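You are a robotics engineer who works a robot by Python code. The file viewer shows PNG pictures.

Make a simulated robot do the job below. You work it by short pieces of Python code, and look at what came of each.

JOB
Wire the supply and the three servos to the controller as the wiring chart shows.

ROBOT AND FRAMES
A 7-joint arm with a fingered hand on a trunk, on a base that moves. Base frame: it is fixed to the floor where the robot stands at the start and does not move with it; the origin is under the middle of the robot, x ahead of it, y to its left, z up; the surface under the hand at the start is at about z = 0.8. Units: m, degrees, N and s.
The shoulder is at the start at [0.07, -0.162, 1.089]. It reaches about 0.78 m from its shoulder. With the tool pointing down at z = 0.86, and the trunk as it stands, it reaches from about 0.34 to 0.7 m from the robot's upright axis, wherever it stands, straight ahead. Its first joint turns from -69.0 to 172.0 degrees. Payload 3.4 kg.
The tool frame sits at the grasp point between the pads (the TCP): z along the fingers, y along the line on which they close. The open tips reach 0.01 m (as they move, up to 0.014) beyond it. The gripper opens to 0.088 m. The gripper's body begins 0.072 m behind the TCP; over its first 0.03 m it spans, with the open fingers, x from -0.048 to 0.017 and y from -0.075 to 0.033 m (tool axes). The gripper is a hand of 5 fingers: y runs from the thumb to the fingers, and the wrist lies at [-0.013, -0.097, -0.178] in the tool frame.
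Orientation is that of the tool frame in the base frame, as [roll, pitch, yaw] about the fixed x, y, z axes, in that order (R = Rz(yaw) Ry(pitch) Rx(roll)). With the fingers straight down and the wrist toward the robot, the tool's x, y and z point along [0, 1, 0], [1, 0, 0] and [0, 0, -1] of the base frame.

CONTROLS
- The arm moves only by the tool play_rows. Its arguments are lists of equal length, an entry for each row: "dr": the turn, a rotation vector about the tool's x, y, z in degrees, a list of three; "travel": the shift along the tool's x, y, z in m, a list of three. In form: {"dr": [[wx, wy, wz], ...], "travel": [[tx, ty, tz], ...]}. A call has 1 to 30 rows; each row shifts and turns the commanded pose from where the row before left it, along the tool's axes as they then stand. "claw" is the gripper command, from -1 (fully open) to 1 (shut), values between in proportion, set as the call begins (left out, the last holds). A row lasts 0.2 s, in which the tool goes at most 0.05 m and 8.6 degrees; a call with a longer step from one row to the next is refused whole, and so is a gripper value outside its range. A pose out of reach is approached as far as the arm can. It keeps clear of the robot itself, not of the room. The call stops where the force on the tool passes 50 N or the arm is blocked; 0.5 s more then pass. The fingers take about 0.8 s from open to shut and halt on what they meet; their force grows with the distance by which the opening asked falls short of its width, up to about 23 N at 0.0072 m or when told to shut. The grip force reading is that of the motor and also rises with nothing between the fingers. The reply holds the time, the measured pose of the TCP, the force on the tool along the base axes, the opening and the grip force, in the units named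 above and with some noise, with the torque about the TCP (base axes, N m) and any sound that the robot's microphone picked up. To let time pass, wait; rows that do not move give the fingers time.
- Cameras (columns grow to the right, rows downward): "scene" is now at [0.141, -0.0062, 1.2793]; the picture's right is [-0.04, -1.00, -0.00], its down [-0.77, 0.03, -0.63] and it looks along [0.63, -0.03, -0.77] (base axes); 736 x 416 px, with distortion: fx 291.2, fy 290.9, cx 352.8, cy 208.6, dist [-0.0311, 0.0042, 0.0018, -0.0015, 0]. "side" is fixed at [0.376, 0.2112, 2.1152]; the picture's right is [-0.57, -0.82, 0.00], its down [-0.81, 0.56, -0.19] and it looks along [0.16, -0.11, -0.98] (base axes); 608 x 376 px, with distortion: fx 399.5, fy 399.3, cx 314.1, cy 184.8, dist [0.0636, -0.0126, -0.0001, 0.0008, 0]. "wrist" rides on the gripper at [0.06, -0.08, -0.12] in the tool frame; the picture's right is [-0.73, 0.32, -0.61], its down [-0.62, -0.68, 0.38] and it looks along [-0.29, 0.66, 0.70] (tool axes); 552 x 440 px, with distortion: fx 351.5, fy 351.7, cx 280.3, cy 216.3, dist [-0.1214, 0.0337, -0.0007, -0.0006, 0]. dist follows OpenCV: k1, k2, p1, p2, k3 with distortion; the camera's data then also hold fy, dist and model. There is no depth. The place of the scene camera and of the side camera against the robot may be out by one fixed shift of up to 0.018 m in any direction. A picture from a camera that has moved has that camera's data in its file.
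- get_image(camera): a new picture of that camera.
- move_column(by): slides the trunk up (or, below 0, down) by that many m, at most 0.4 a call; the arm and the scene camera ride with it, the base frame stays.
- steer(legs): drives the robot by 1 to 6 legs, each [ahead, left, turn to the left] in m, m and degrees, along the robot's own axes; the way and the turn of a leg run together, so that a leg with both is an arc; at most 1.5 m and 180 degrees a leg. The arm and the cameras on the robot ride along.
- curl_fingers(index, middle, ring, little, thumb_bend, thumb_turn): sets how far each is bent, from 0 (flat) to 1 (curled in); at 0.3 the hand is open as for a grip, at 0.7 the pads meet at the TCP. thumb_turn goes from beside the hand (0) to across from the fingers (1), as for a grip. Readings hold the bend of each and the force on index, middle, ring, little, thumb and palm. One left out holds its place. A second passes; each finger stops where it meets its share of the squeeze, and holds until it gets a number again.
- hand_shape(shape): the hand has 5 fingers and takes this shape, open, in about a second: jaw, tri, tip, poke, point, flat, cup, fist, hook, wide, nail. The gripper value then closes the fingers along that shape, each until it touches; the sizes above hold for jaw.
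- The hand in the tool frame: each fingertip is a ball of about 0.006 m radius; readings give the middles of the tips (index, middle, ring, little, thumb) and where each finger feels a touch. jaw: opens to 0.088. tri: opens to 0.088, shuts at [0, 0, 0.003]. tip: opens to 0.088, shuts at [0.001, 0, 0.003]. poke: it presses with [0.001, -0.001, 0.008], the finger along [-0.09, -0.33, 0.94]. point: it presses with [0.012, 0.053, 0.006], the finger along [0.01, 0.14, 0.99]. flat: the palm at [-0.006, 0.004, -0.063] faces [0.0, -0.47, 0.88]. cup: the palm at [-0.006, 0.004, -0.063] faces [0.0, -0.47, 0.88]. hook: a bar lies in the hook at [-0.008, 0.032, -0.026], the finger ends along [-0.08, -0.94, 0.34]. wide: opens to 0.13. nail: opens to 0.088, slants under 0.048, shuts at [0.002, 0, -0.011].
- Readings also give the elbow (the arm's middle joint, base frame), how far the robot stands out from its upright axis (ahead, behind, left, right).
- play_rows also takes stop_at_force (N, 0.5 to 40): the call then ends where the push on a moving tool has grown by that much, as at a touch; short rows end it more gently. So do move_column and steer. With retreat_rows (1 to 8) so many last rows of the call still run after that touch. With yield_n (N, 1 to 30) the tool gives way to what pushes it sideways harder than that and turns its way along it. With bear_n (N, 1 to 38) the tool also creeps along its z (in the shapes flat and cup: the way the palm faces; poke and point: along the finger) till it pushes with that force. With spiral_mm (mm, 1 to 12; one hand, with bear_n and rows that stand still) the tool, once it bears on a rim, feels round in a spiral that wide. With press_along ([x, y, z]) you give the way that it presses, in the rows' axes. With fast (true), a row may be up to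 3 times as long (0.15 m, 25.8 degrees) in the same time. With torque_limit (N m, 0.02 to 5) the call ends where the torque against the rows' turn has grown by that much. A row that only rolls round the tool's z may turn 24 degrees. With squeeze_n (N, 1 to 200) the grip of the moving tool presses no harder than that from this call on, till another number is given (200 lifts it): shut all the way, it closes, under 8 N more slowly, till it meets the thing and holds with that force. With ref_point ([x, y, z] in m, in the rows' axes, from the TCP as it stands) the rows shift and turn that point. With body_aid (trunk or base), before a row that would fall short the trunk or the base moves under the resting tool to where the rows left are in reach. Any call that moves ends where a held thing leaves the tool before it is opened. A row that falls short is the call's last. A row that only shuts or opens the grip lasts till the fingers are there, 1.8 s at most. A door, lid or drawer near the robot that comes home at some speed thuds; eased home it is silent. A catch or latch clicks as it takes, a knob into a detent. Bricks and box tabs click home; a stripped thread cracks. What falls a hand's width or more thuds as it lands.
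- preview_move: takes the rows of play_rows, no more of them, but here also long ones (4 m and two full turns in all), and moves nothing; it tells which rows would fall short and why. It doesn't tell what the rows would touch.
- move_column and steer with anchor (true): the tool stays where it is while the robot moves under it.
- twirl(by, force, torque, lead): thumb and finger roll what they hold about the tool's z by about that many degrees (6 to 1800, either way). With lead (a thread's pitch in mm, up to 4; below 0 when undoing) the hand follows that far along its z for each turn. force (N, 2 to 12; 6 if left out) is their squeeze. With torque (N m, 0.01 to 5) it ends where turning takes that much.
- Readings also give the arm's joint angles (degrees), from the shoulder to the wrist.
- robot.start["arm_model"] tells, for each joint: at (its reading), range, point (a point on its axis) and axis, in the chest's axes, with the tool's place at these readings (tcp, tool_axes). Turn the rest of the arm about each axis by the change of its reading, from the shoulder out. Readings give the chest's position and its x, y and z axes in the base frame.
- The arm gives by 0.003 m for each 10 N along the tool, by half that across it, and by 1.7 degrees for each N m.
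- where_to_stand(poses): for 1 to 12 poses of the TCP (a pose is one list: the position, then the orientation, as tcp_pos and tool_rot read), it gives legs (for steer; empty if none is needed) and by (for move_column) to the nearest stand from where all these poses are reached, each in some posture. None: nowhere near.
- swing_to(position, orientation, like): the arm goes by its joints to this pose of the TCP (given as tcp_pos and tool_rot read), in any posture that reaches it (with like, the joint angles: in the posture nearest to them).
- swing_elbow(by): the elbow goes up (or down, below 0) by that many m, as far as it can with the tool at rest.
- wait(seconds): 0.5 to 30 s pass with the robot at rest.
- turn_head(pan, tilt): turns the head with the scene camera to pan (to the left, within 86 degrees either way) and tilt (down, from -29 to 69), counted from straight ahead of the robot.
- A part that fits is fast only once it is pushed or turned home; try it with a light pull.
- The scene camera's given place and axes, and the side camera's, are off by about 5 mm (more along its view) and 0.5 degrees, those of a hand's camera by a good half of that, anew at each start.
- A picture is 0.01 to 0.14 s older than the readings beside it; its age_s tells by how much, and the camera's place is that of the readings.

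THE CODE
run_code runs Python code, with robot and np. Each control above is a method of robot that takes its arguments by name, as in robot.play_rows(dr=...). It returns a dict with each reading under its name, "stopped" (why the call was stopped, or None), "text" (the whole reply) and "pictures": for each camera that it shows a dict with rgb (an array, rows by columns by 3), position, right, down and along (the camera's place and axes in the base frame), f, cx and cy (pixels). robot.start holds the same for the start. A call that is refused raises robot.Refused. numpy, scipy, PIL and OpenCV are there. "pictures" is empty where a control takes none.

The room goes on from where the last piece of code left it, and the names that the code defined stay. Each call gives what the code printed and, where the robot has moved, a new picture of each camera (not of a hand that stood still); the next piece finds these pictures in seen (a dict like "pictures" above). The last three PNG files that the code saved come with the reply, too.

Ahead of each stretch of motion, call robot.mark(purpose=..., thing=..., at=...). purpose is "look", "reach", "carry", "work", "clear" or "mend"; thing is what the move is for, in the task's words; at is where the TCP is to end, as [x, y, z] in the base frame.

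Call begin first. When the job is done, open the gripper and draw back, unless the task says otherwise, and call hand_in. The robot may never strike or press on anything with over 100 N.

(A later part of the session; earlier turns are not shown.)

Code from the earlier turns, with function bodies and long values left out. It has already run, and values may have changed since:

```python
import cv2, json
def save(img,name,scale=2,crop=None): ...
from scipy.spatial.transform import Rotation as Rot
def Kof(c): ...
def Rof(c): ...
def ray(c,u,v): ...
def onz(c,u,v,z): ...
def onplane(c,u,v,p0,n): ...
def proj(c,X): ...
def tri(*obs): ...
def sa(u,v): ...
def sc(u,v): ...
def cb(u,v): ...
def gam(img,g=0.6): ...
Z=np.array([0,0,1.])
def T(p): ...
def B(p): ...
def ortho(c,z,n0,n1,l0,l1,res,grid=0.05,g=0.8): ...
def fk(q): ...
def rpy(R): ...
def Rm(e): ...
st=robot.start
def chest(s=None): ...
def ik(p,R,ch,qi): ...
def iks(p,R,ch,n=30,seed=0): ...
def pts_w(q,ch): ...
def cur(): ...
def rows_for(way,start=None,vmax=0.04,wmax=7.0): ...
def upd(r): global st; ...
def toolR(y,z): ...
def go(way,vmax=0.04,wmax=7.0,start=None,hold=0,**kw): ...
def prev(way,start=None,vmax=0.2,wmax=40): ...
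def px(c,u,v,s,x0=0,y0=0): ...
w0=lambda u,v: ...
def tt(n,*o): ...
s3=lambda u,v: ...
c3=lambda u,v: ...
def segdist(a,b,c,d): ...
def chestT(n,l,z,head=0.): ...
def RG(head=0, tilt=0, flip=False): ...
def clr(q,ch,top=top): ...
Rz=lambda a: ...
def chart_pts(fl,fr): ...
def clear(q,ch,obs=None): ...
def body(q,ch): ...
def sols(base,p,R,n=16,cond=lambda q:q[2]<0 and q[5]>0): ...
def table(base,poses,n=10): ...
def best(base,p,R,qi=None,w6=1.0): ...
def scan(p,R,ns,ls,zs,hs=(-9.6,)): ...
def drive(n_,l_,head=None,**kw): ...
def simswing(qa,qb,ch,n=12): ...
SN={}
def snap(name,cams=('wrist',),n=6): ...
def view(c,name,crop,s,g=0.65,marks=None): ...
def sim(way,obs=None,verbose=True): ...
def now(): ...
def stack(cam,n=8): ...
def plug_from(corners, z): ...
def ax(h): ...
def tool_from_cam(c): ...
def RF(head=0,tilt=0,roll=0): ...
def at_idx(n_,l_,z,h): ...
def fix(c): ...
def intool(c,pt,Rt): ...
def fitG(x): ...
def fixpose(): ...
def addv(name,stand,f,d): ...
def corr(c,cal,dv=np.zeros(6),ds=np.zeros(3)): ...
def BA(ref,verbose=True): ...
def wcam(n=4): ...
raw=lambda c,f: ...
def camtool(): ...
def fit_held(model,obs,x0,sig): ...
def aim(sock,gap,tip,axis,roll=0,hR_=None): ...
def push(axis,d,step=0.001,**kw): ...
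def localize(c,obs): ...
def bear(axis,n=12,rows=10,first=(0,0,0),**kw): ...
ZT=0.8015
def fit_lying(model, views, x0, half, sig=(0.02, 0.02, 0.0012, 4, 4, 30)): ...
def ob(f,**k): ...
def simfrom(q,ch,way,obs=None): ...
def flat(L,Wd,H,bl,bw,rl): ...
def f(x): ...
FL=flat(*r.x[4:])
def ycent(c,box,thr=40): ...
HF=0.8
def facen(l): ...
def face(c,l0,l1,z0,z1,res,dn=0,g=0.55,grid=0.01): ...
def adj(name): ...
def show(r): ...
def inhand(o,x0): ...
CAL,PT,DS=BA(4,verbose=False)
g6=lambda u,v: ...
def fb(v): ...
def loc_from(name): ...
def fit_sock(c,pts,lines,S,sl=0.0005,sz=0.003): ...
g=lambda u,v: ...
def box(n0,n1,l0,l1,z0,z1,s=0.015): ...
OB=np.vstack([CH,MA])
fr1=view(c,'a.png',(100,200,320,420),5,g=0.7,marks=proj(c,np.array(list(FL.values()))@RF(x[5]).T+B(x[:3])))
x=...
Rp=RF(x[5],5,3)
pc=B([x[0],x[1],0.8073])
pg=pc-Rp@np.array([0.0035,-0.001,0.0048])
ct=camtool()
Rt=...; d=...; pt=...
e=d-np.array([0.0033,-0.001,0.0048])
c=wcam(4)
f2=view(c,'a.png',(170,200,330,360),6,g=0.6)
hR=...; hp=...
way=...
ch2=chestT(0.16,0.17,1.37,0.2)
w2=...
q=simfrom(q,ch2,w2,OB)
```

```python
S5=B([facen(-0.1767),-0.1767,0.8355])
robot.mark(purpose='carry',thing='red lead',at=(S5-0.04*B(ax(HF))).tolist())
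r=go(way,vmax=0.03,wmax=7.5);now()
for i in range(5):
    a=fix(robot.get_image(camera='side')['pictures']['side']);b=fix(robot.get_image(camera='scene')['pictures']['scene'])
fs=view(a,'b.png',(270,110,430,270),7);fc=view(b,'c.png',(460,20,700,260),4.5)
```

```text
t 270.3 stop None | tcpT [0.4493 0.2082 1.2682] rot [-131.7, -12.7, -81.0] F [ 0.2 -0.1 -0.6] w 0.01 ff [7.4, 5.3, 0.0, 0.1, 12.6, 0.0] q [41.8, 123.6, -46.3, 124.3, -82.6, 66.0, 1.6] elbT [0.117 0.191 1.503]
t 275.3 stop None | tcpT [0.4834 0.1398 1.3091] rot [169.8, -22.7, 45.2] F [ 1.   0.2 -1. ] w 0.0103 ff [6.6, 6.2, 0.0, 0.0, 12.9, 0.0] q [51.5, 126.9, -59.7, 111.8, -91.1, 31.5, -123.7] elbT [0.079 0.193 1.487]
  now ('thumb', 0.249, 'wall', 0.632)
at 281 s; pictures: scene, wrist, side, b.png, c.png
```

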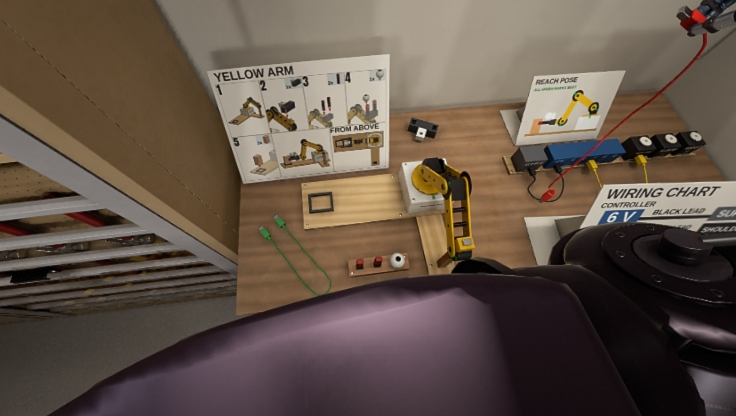

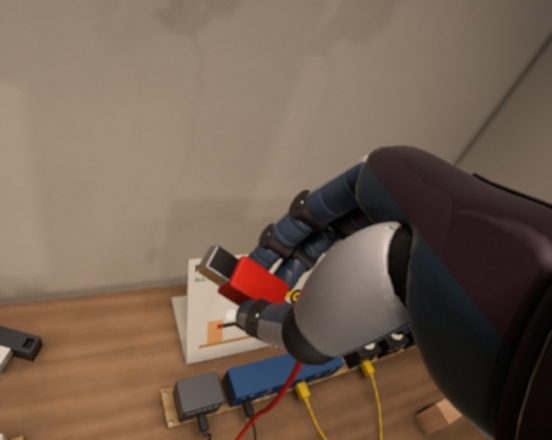

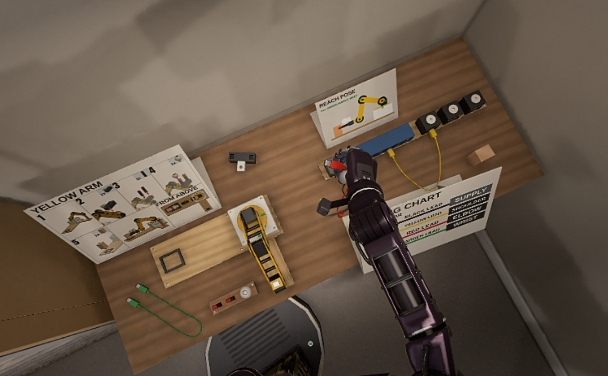

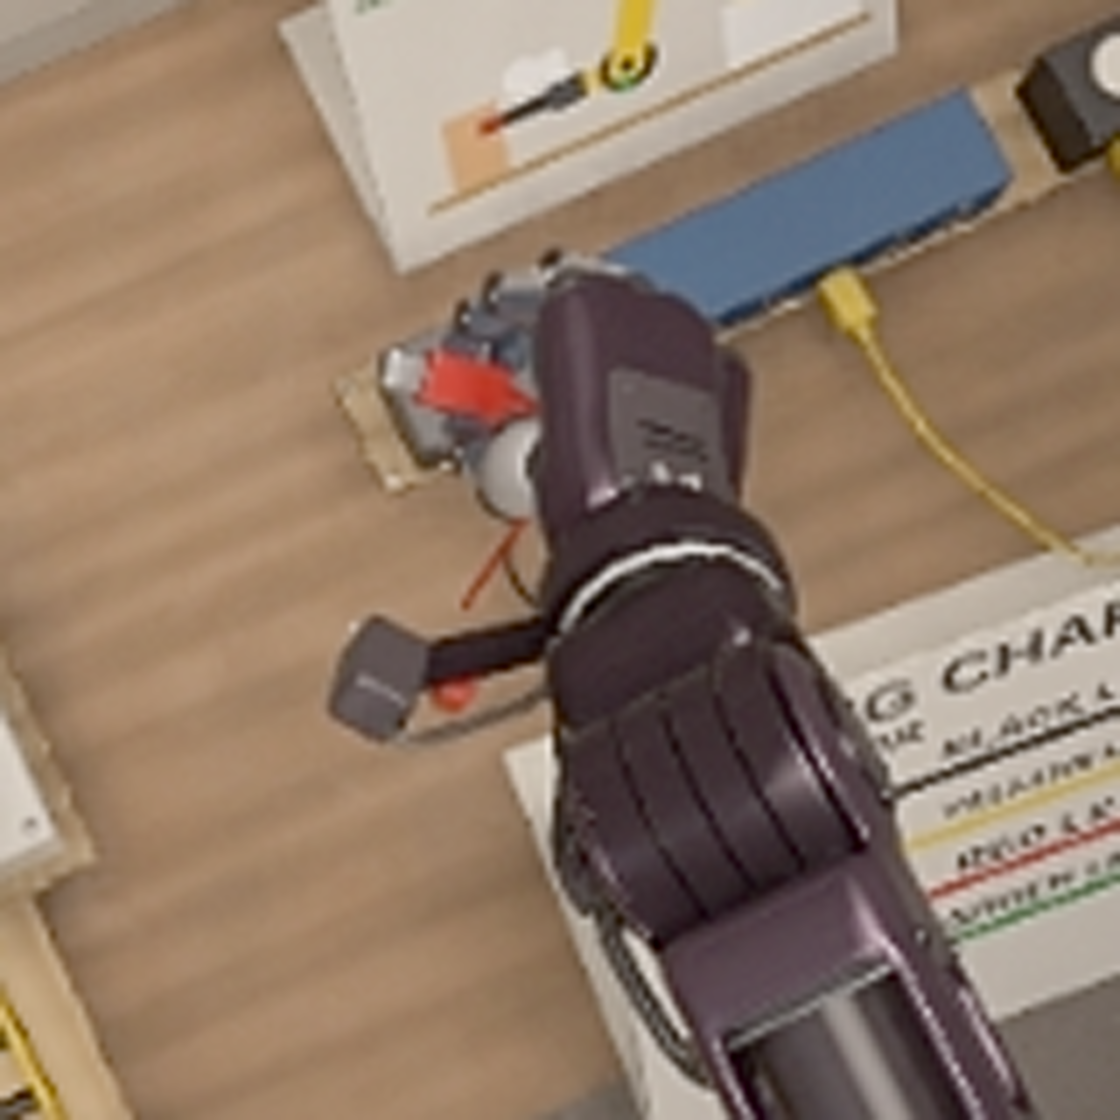

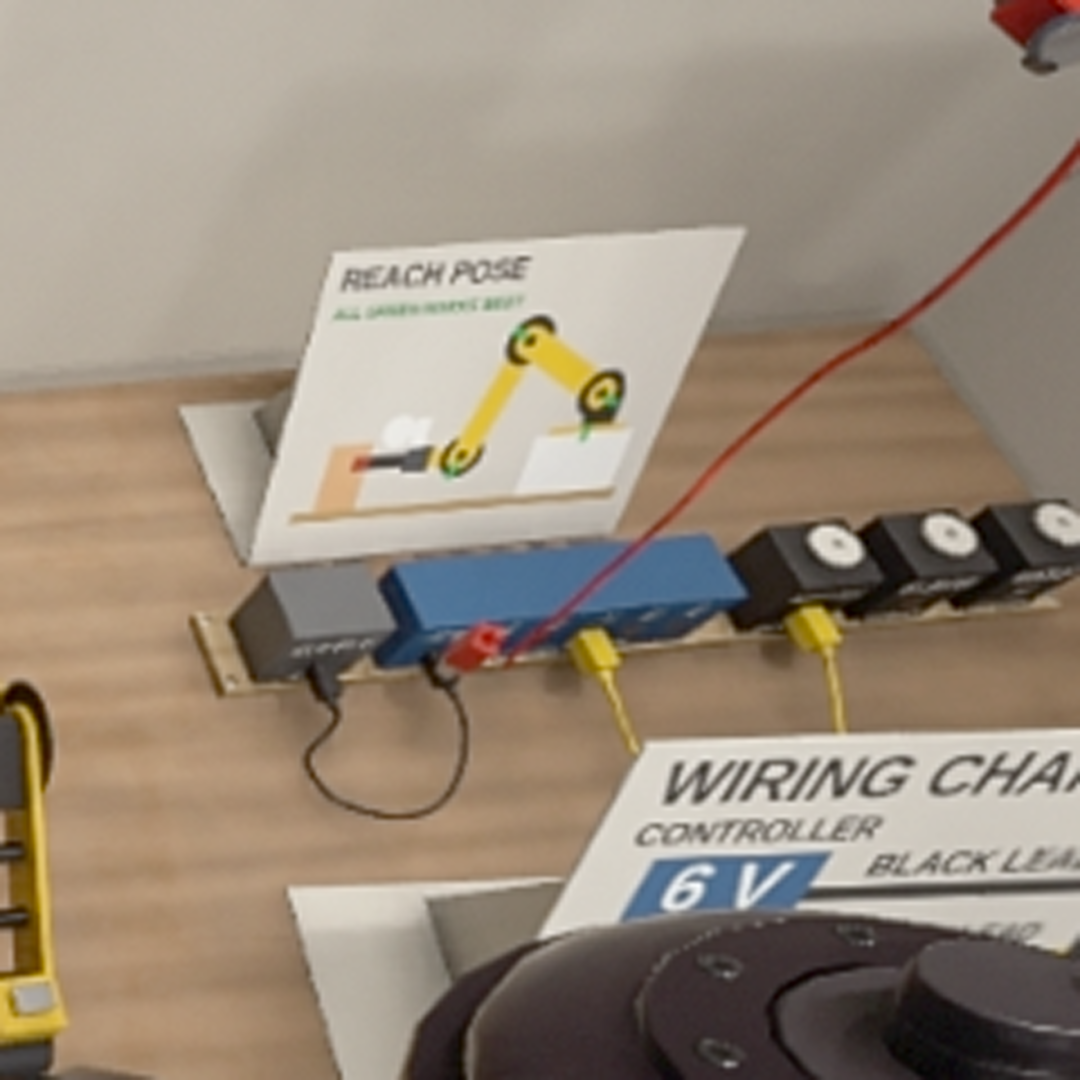

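```python
def rcent(c,box):
    x0,y0,x1,y1=box;im=c['rgb'][y0:y1,x0:x1].astype(float);m=im[...,0]-im[...,1]*1.2-im[...,2]*0.5
    m=cv2.GaussianBlur(m,(0,0),2);v,u=np.unravel_index(m.argmax(),m.shape);return (c,x0+u,y0+v)
for i in range(10):
    b=fix(robot.get_image(camera='scene')['pictures']['scene']);print(rcent(b,(520,130,620,230))[1:],end=' ')
a=fix(robot.get_image(camera='side')['pictures']['side'])
fs=view(a,'b.png',(300,150,390,240),10);fc=view(b,'c.png',(510,120,630,240),8)
```

```text
(np.int64(561), np.int64(166)) (np.int64(557), np.int64(186)) (np.int64(550), np.int64(173)) (np.int64(565), np.int64(178)) (np.int64(542), np.int64(182)) (np.int64(568), np.int64(174)) (np.int64(542), np.int64(183)) (np.int64(568), np.int64(170)) (np.int64(546), np.int64(185)) (np.int64(562), np.int64(170))
at 289 s; pictures: b.png, c.png
```

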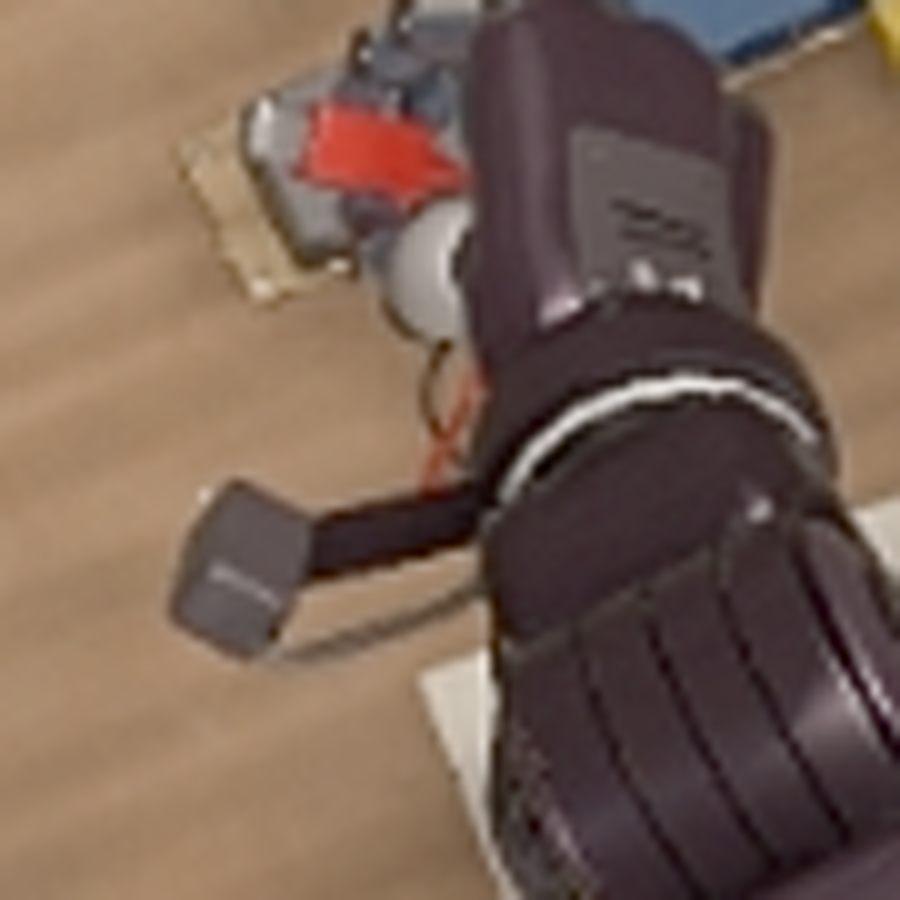

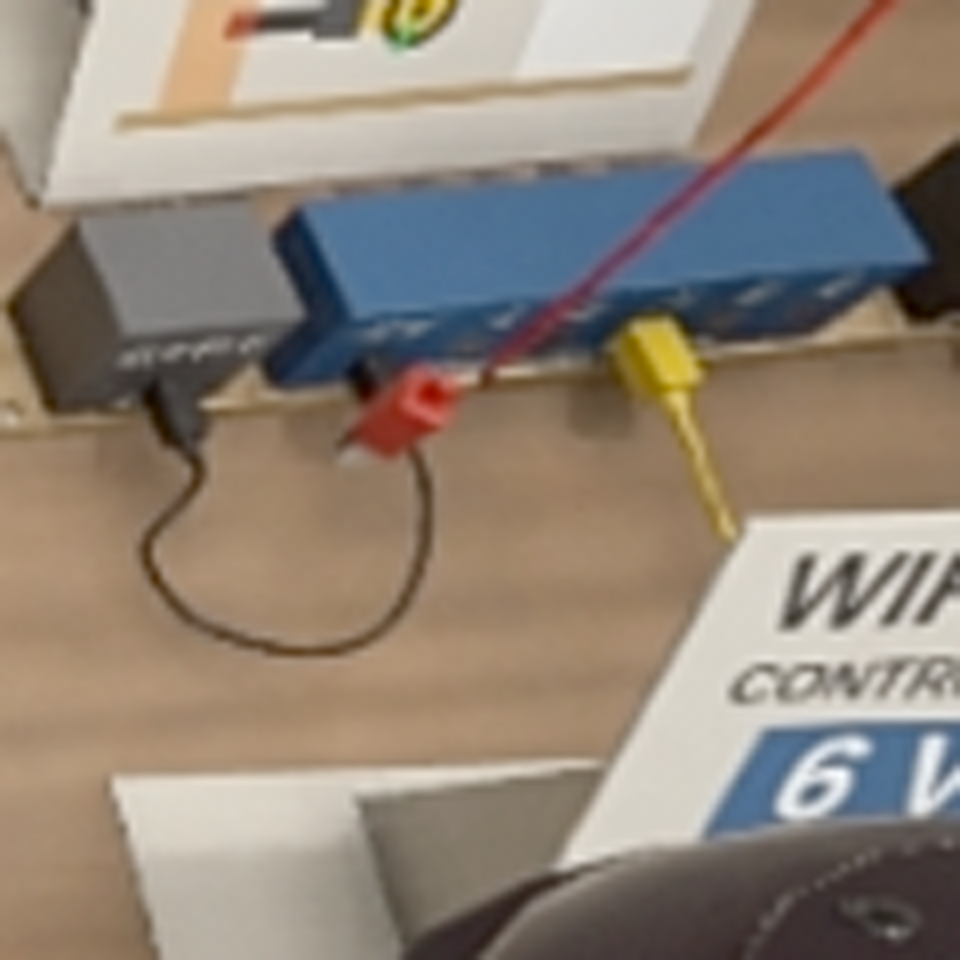

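```python
for z in (0.92,0.94,0.96): print(T(onz(b,555,177,z)))
r=drive(0.16,0.10,head=0.2);now()
for i in range(3):
    a=fix(robot.get_image(camera='side')['pictures']['side']);b=fix(robot.get_image(camera='scene')['pictures']['scene'])
fs=view(a,'b.png',(400,20,580,180),6);fc=view(b,'c.png',(450,0,736,260),4)
```

```text
[0.4736 0.0772 0.92  ]
[0.4637 0.0945 0.94  ]
[0.4537 0.1119 0.96  ]
t 296.0 stop None | tcpT [ 0.5798 -0.3891  1.3096] rot [169.9, -22.6, 45.3] F [-0.1 -0.  -0.5] w 0.0103 ff [7.0, 6.6, 0.0, 0.1, 13.5, 0.1] q [51.5, 127.0, -59.8, 111.9, -91.2, 31.5, -123.6] elbT [ 0.175 -0.342  1.487]
base [0.1562 0.0857 0.    ] -0.5
  now ('up', 0.266, 'wall', 0.103)
at 298 s; pictures: scene, wrist, side, b.png, c.png
```

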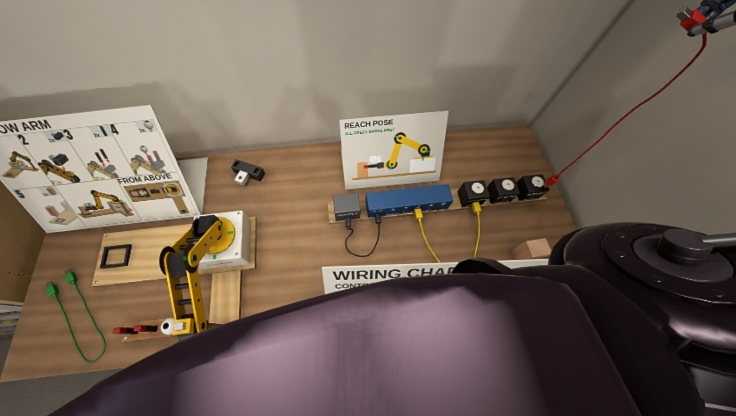

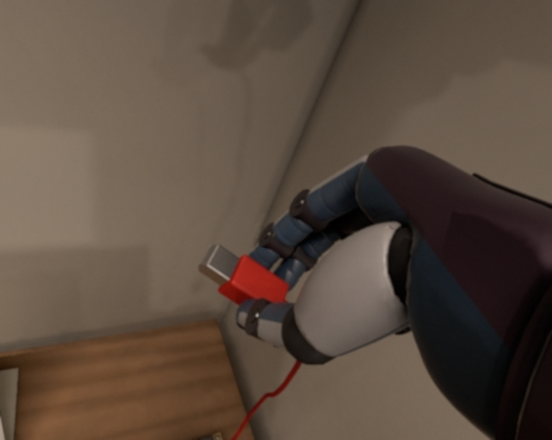

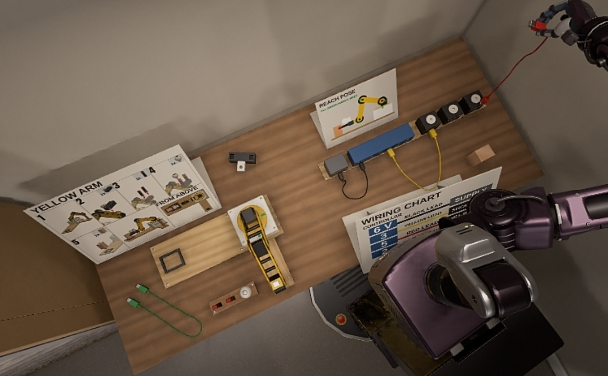

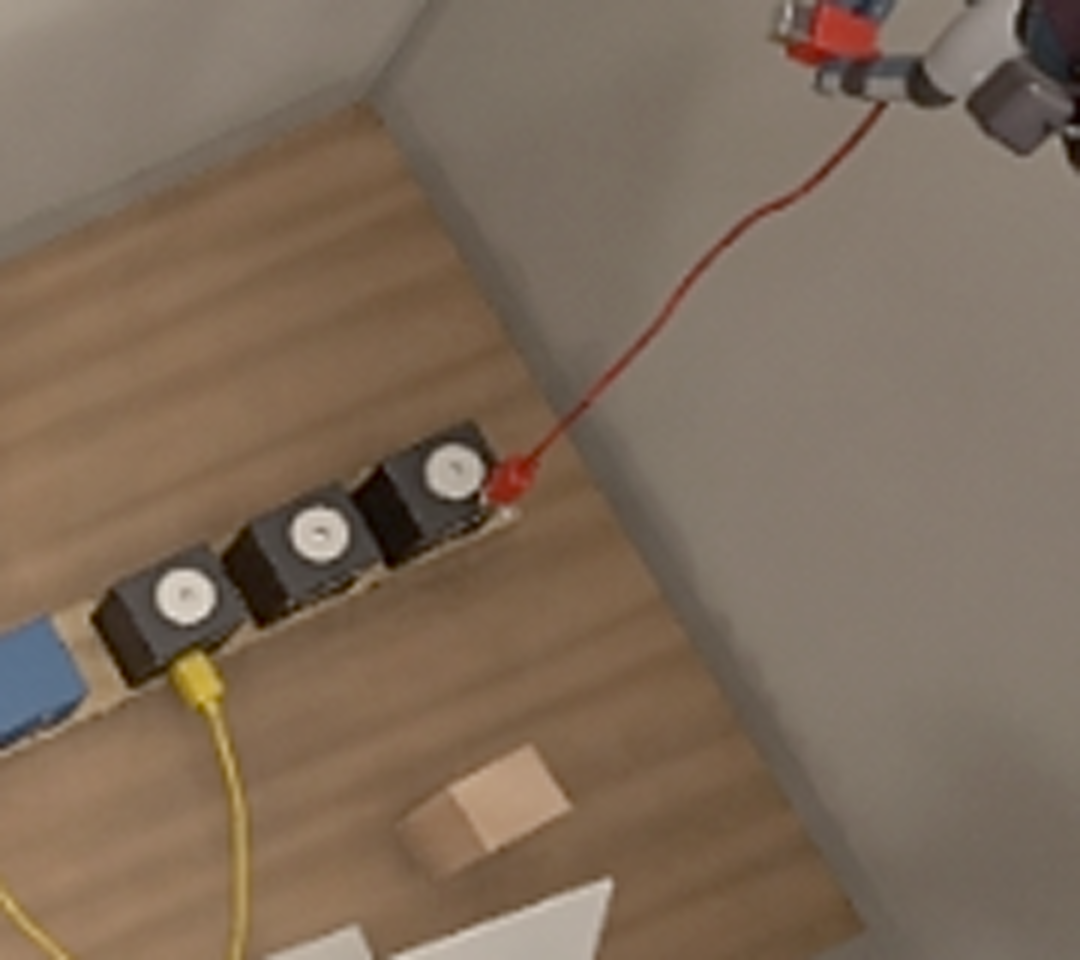

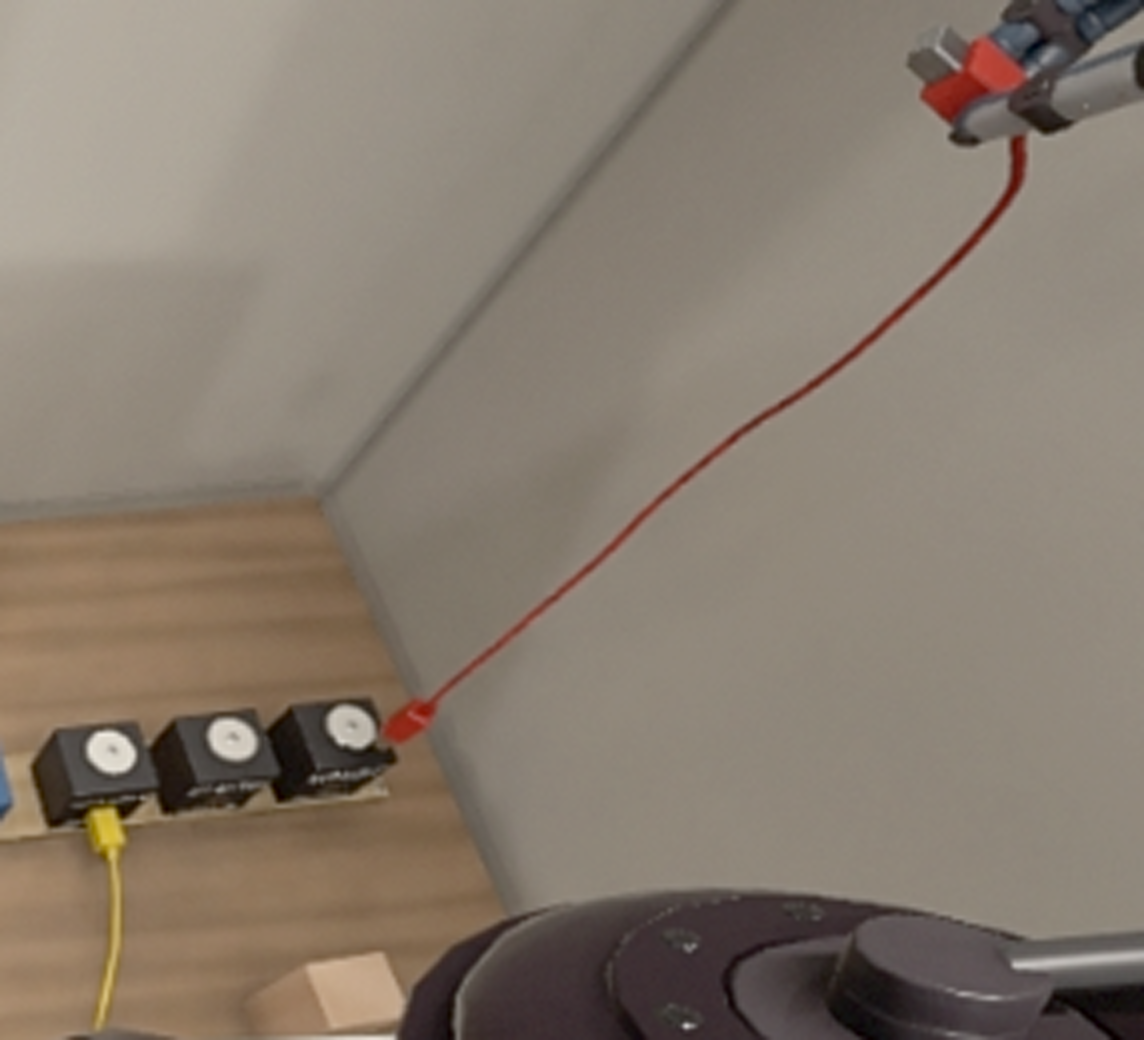

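```python
X=tt('body',fs(510,482),fc(407,722));Xt=tt('tip',fs(482,505),fc(378,745));print(X-T(st['tcp_pos']),Xt-T(st['tcp_pos']))
way=[(B([0.525,-0.425,1.30]),RF(56,20,-10),0.0112),(B([0.518,-0.43,1.225]),RF(60,15,-5),0.013)]
w2=[(B([0.515,-0.415,1.195]),RF(62,14,-4),0.012),(B([0.512,-0.32,1.18]),RF(64,10),0.016),(B([0.51,-0.25,1.155]),RF(58,7,5),0.018),(B([0.51,-0.18,1.09]),RF(45,5,10),0.02)]
q=sim(way+w2,OB);r=prev(way+w2)
```

```text
body [ 0.5427 -0.403   0.9629] [0.0016, 0.0016]
tip [ 0.5424 -0.4003  0.9367] [0.0025, 0.0025]
[-0.0371 -0.0139 -0.3467] [-0.0374 -0.0113 -0.3729]
  sim [ 0.525 -0.425  1.3  ] [  61.  132.  -70.  110.  -80.   33. -144.] [ 0.13 -0.33  1.47] ('up', 0.266, 'wall', 0.068)
  sim [ 0.518 -0.43   1.225] [  63.  128.  -80.  107.  -81.   30. -153.] [ 0.15 -0.35  1.45] ('thumb', 0.242, 'wall', 0.065)
  sim [ 0.515 -0.415  1.195] [  62.  127.  -85.  110.  -86.   25. -151.] [ 0.16 -0.35  1.45] ('thumb', 0.215, 'wall', 0.081)
  sim [ 0.512 -0.32   1.18 ] [  64.  125.  -83.  130. -115.   39. -119.] [ 0.16 -0.35  1.44] ('thumb', 0.178, 'wall', 0.146)
  sim [ 0.51  -0.25   1.155] [  66.  115.  -83.  142. -128.   59.  -95.] [ 0.21 -0.37  1.42] ('thumb', 0.159, 'wall', 0.133)
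  unreachable [ 0.51  -0.203  1.112] 0.33
  unreachable [ 0.51 -0.18  1.09] 0.29
  sim [ 0.51 -0.18  1.09] [ 104.   94. -130.  144. -139.   81.  -66.] [ 0.31 -0.37  1.35] ('thumb', 0.133, 'wall', 0.132)
  worst ('thumb', 0.133) wall 0.065
Traceback (most recent call last):
  File "code137", line 5, in <module>
    q=sim(way+w2,OB);r=prev(way+w2)
                       ~~~~^^^^^^^^
  File "code7", line 11, in prev
    dr,tr=rows_for(way,start,vmax,wmax); r=robot.preview_move(dr=dr,travel=tr); print(r['text']); return r
                                           ~~~~~~~~~~~~~~~~~~^^^^^^^^^^^^^^^^^
Refused: dr must be a list of 1 to 30 entries
at 298 s; pictures: none, as the robot has not moved
```

```python
way=[(B([0.535,-0.42,1.30]),RF(56,20,-10),0.0092),(B([0.53,-0.425,1.20]),RF(60,15,-5),0.0092)]
r=go(way);now()
for i in range(3):
    a=fix(robot.get_image(camera='side')['pictures']['side']);b=fix(robot.get_image(camera='scene')['pictures']['scene'])
fs=view(a,'b.png',(430,70,550,190),7);fc=view(b,'c.png',(470,140,640,280),7)
snap('r2',n=4);fr2=view(SN['r2']['wrist'],'a.png',(0,290,280,440),5,g=0.55)
```

```text
t 302.2 stop None | tcpT [ 0.531  -0.427   1.1967] rot [175.1, -15.0, 50.5] F [-0.3  0.4  0.3] w 0.0102 ff [6.8, 6.4, 0.1, 0.0, 13.2, 0.0] q [57.6, 124.7, -82.2, 107.3, -86.0, 22.8, -147.4] elbT [ 0.171 -0.352  1.455]
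  now ('thumb', 0.232, 'wall', 0.069)
at 303 s; pictures: scene, wrist, side, b.png, c.png, a.png
```

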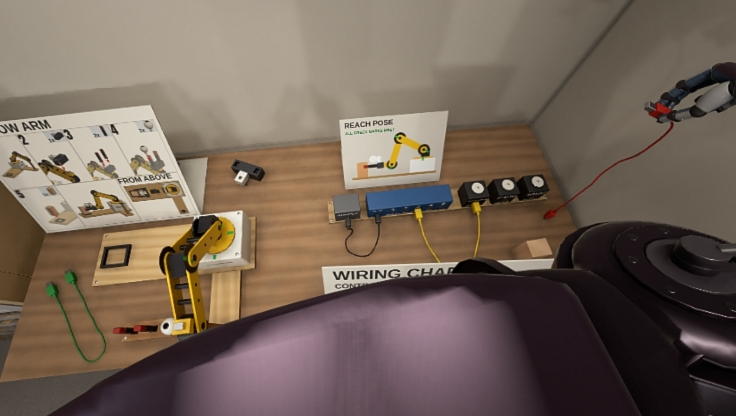

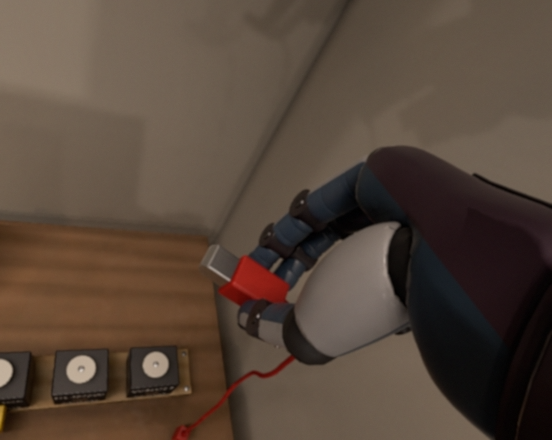

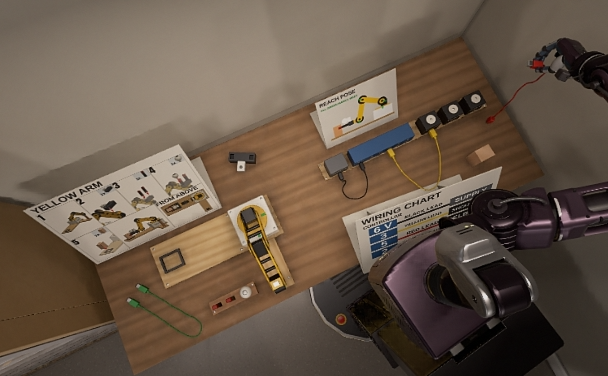

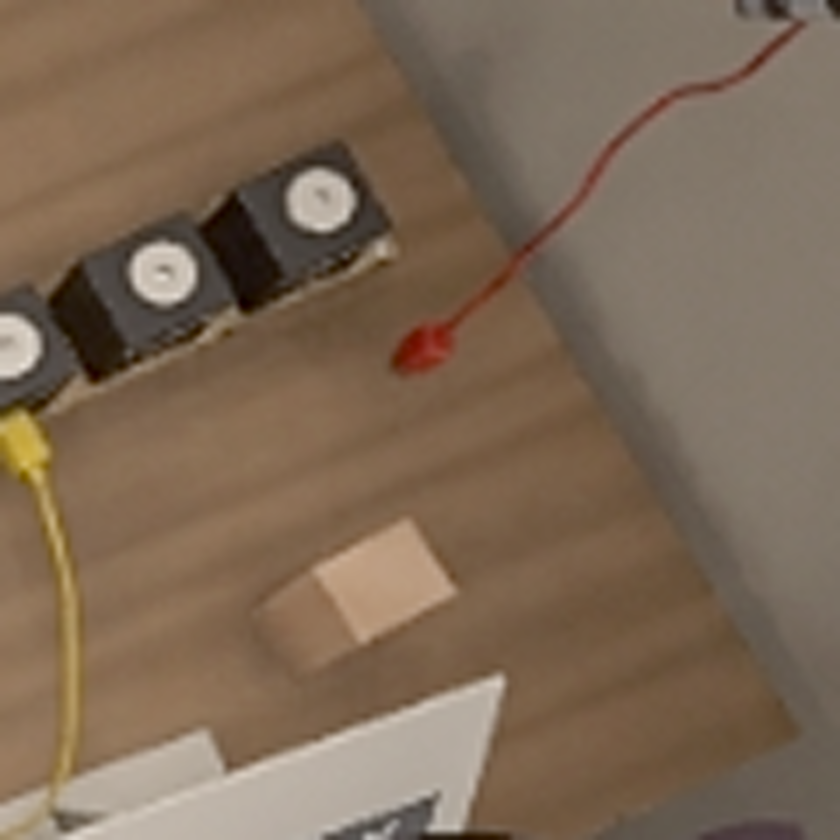

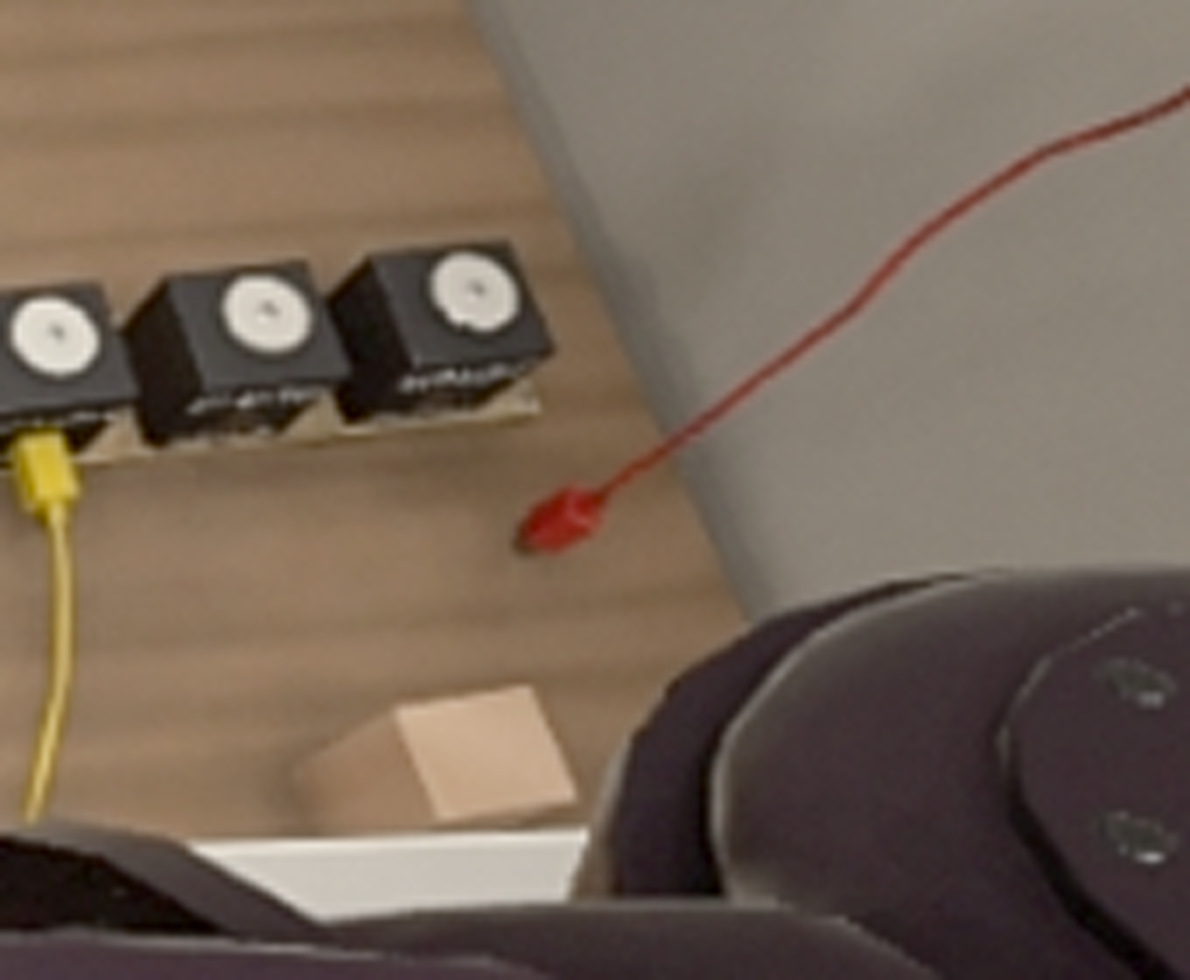

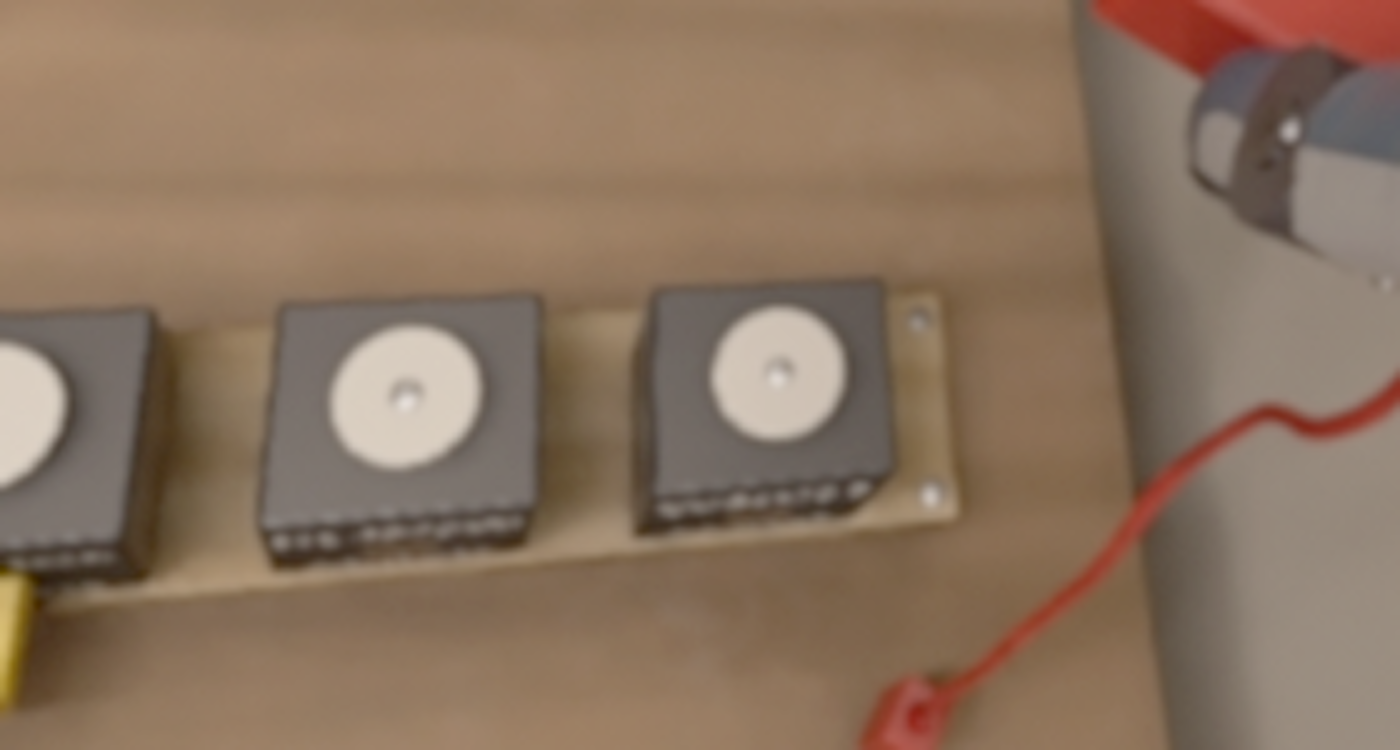

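```python
Xt=tt('tip',fs(392,366),fc(518,545))
addv('r2',5,fr2,dict(aBR=(153,310),aFR=(120,542),bBL=(282,304),bBR=(541,295),bFL=(262,520),bFR=(535,503),bFLb=(272,568),h2=(406,397),dBL=(655,288),dBR=(883,279),dFL=(652,490),dFR=(893,473),dFLb=(637,535),h3=(779,372)))
zt=T(st['tcp_pos'])[2]-(Xt[2]-ZT);print('touchdown at',zt)
way=[(B([0.527,-0.412,zt+0.002]),RF(62,14,-4),0.01),(B([0.519,-0.32,zt-0.012]),RF(64,10),0.016),(B([0.514,-0.25,zt-0.04]),RF(58,7,5),0.018),(B([0.512,-0.185,zt-0.105]),RF(48,8,15),0.02)]
q=sim(way,OB);r=prev(way)
if 'every row' in r['text']:
    r=go(way);now()
    b=fix(stack('scene',2));fc=view(b,'c.png',(430,140,620,280),7)
```

```text
tip [ 0.4968 -0.4413  0.8401] [0.0031, 0.0031]
touchdown at 1.1581464432074522
  sim [ 0.527 -0.412  1.16 ] [  58.  122.  -88.  109.  -96.   19. -141.] [ 0.18 -0.36  1.45] ('thumb', 0.204, 'wall', 0.084)
  sim [ 0.519 -0.32   1.146] [  67.  121.  -90.  128. -125.   37. -113.] [ 0.18 -0.36  1.42] ('thumb', 0.164, 'wall', 0.139)
  sim [ 0.514 -0.25   1.118] [  70.  111.  -94.  139. -137.   58.  -90.] [ 0.22 -0.37  1.4 ] ('thumb', 0.145, 'wall', 0.127)
  sim [ 0.512 -0.185  1.053] [  67.   94. -102.  138. -142.   65.  -67.] [ 0.31 -0.37  1.36] ('hand', 0.126, 'wall', 0.13)
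  worst ('hand', 0.126) wall 0.084
every row is in reach
fingertips at the last pose, as now bent (base frame): [[0.485, -0.27, 1.05], [0.474, -0.28, 1.048], [0.458, -0.296, 1.105], [0.45, -0.302, 1.109], [0.465, -0.258, 1.056]]
t 307.0 stop None | tcpT [ 0.5116 -0.1863  1.0558] rot [-165.2, -8.1, 38.3] F [-0.2  1.1 -0.9] w 0.0104 ff [7.1, 6.1, 0.1, 0.0, 13.3, 0.0] q [62.9, 94.2, -97.6, 138.7, -141.9, 65.5, -66.7] elbT [ 0.308 -0.37   1.364]
  now ('hand', 0.127, 'wall', 0.13)
at 307 s; pictures: scene, wrist, side, c.png
```

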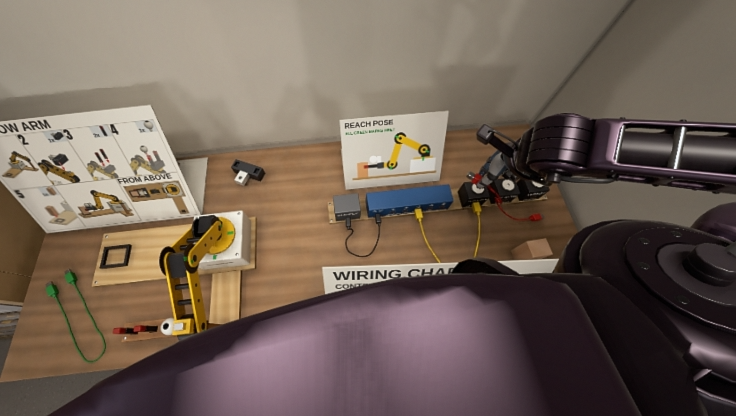

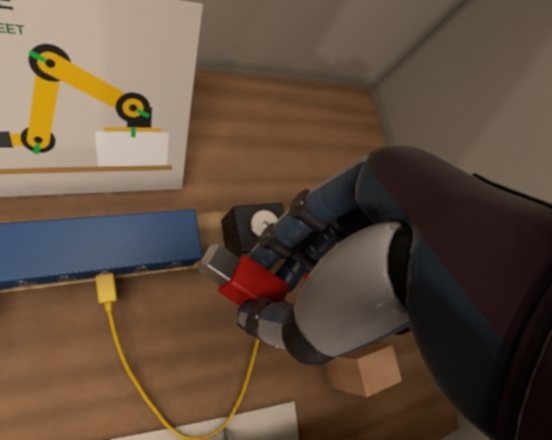

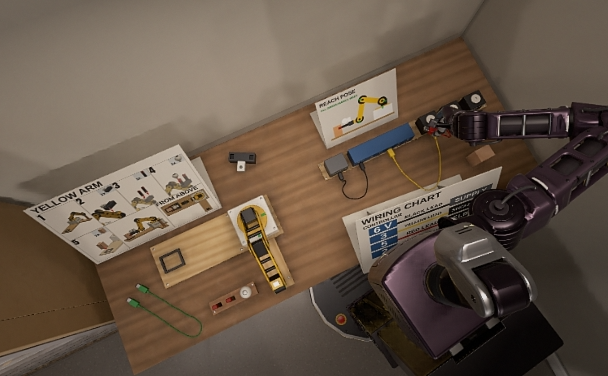

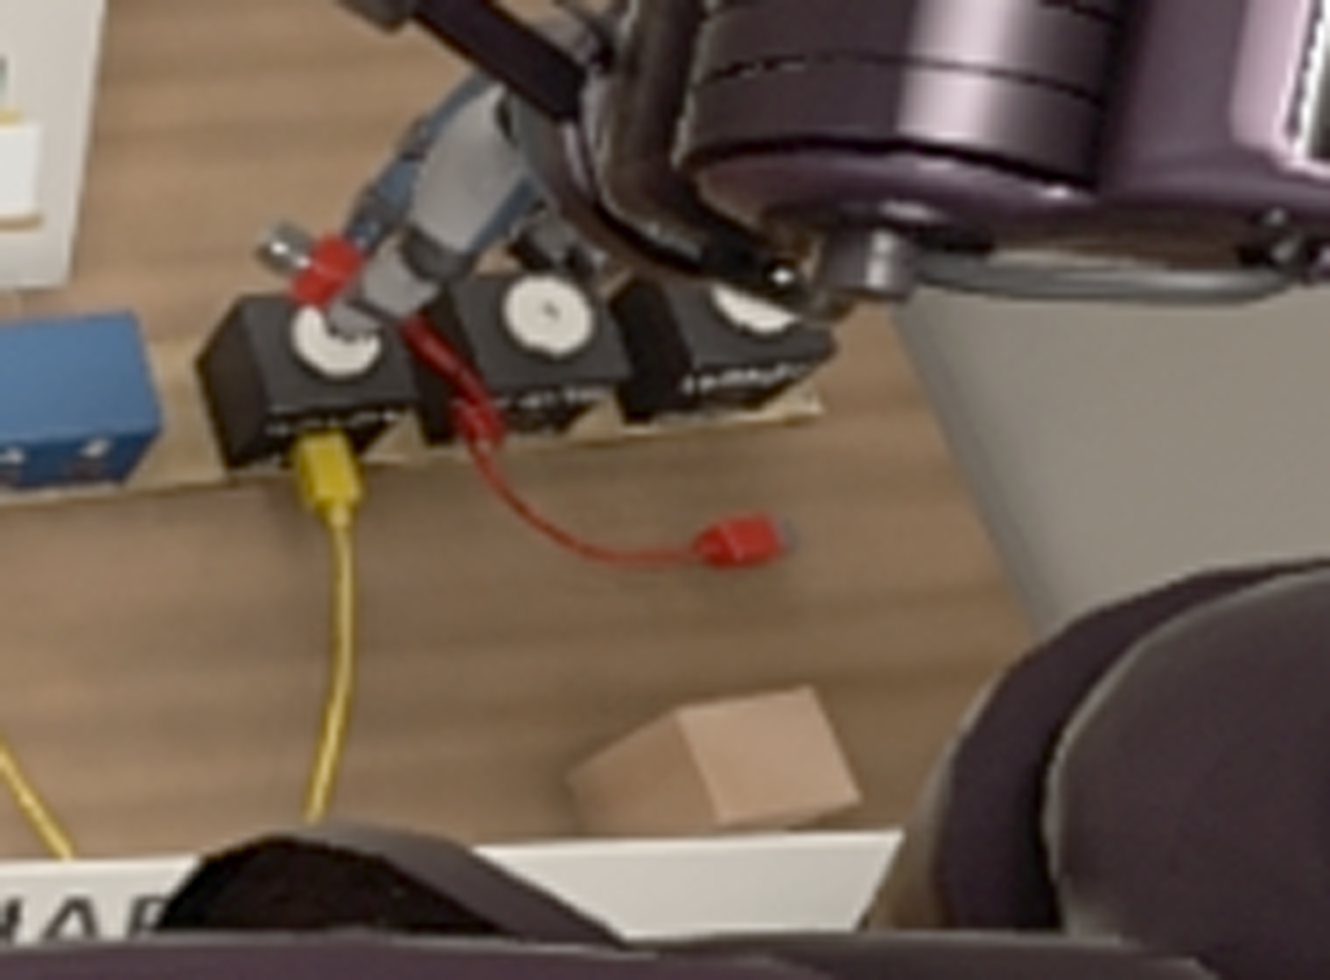

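```python
SK={'s2':B([facen(-0.0786),-0.0786,0.8353]),'s5':B([facen(-0.177),-0.177,0.8352]),'SB':B([0.5589,-0.3509,0.8353]),'SD':B([0.5598,-0.4328,0.8354])}
def reBA(ref):
    global CAL,PT,DS,SK
    P0=dict(PT);CAL,PT,DS=BA(ref,verbose=False)
    ks=[k for k in PT if k in P0 and (k[0] in 'abdh' or k in('cFR','cBR','cFL','cBL','s1','s2','s3','s4','s5'))]
    A=np.array([P0[k] for k in ks]);Bn=np.array([PT[k] for k in ks]);ca,cb=A.mean(0),Bn.mean(0)
    a,b=(A-ca)[:,:2],(Bn-cb)[:,:2];th=np.arctan2(np.sum(a[:,0]*b[:,1]-a[:,1]*b[:,0]),np.sum(a*b));Q=Rot.from_rotvec([0,0,th]).as_matrix()
    SK={k:Q@(v-ca)+cb for k,v in SK.items()};print('shift',T(cb-ca),np.degrees(th),{k:T(v).round(4) for k,v in SK.items()});return np.degrees(th)
HF+=reBA(5)
tip=hp+hR@np.array(FL['tip']);AX=hR[:,0]
p,R=aim(SK['s5'],0.016,tip,AX,hR_=hR);print(T(p))
way=[(B([0.508,-0.165,0.98]),RF(32,5,10)),(B([0.505,-0.172,0.89]),RF(14,5,4)),(p-0.005*B(ax(HF))+Z*0.012,R,0.015),(p,R,0.007)]
q=sim(way,OB);r=go(way,vmax=0.02);now()
snap('r3',n=8);c=SN['r3']['wrist'];cc=corr(c,CAL)
ks=['cFR','cBR','aBL','aFL','aFR','aBR','h1','h2','h3','bBL','bFL','bFR','bBR','dBL','dFR','dFL']
f7=view(c,'a.png',(60,0,400,300),3.6,g=0.55,marks=proj(cc,[PT[k] for k in ks]))
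f7b=view(c,'b.png',(170,220,310,330),8,g=0.5)
```

```text
shift [0.0018 0.     0.0001] 0.11274274678615585 {'s2': array([ 0.5566, -0.0786,  0.8354]), 's5': array([ 0.558 , -0.177 ,  0.8353]), 'SB': array([ 0.5609, -0.3509,  0.8354]), 'SD': array([ 0.5619, -0.4328,  0.8355])}
[ 0.513  -0.1792  0.8386]
  sim [ 0.508 -0.165  0.98 ] [  53.   76. -103.  132. -155.   81.  -36.] [ 0.38 -0.34  1.3 ] ('hand', 0.086, 'wall', 0.16)
  sim [ 0.505 -0.172  0.89 ] [  59.   56. -125.  113. -152.   81.   -5.] [ 0.45 -0.28  1.26] ('fore2', 0.055, 'wall', 0.22)
  sim [ 0.508 -0.179  0.851] [  53.   50. -120.  100. -143.   80.    3.] [ 0.45 -0.25  1.23] ('fore2', 0.078, 'wall', 0.246)
  sim [ 0.513 -0.179  0.839] [  52.   48. -120.   97. -143.   78.    2.] [ 0.46 -0.25  1.22] ('fore2', 0.083, 'wall', 0.253)
  worst ('fore2', 0.055) wall 0.141
t 311.1 stop None | tcpT [ 0.513  -0.1811  0.8383] rot [-178.3, -5.2, -10.2] F [-0.4  0.  -0.3] w 0.0109 ff [7.3, 6.1, 0.0, 0.0, 13.4, 0.1] q [54.5, 47.1, -123.2, 96.3, -141.8, 76.6, 3.8] elbT [ 0.463 -0.243  1.229]
  now ('fore2', 0.084, 'wall', 0.258)
at 311 s; pictures: scene, wrist, side, a.png, b.png
```

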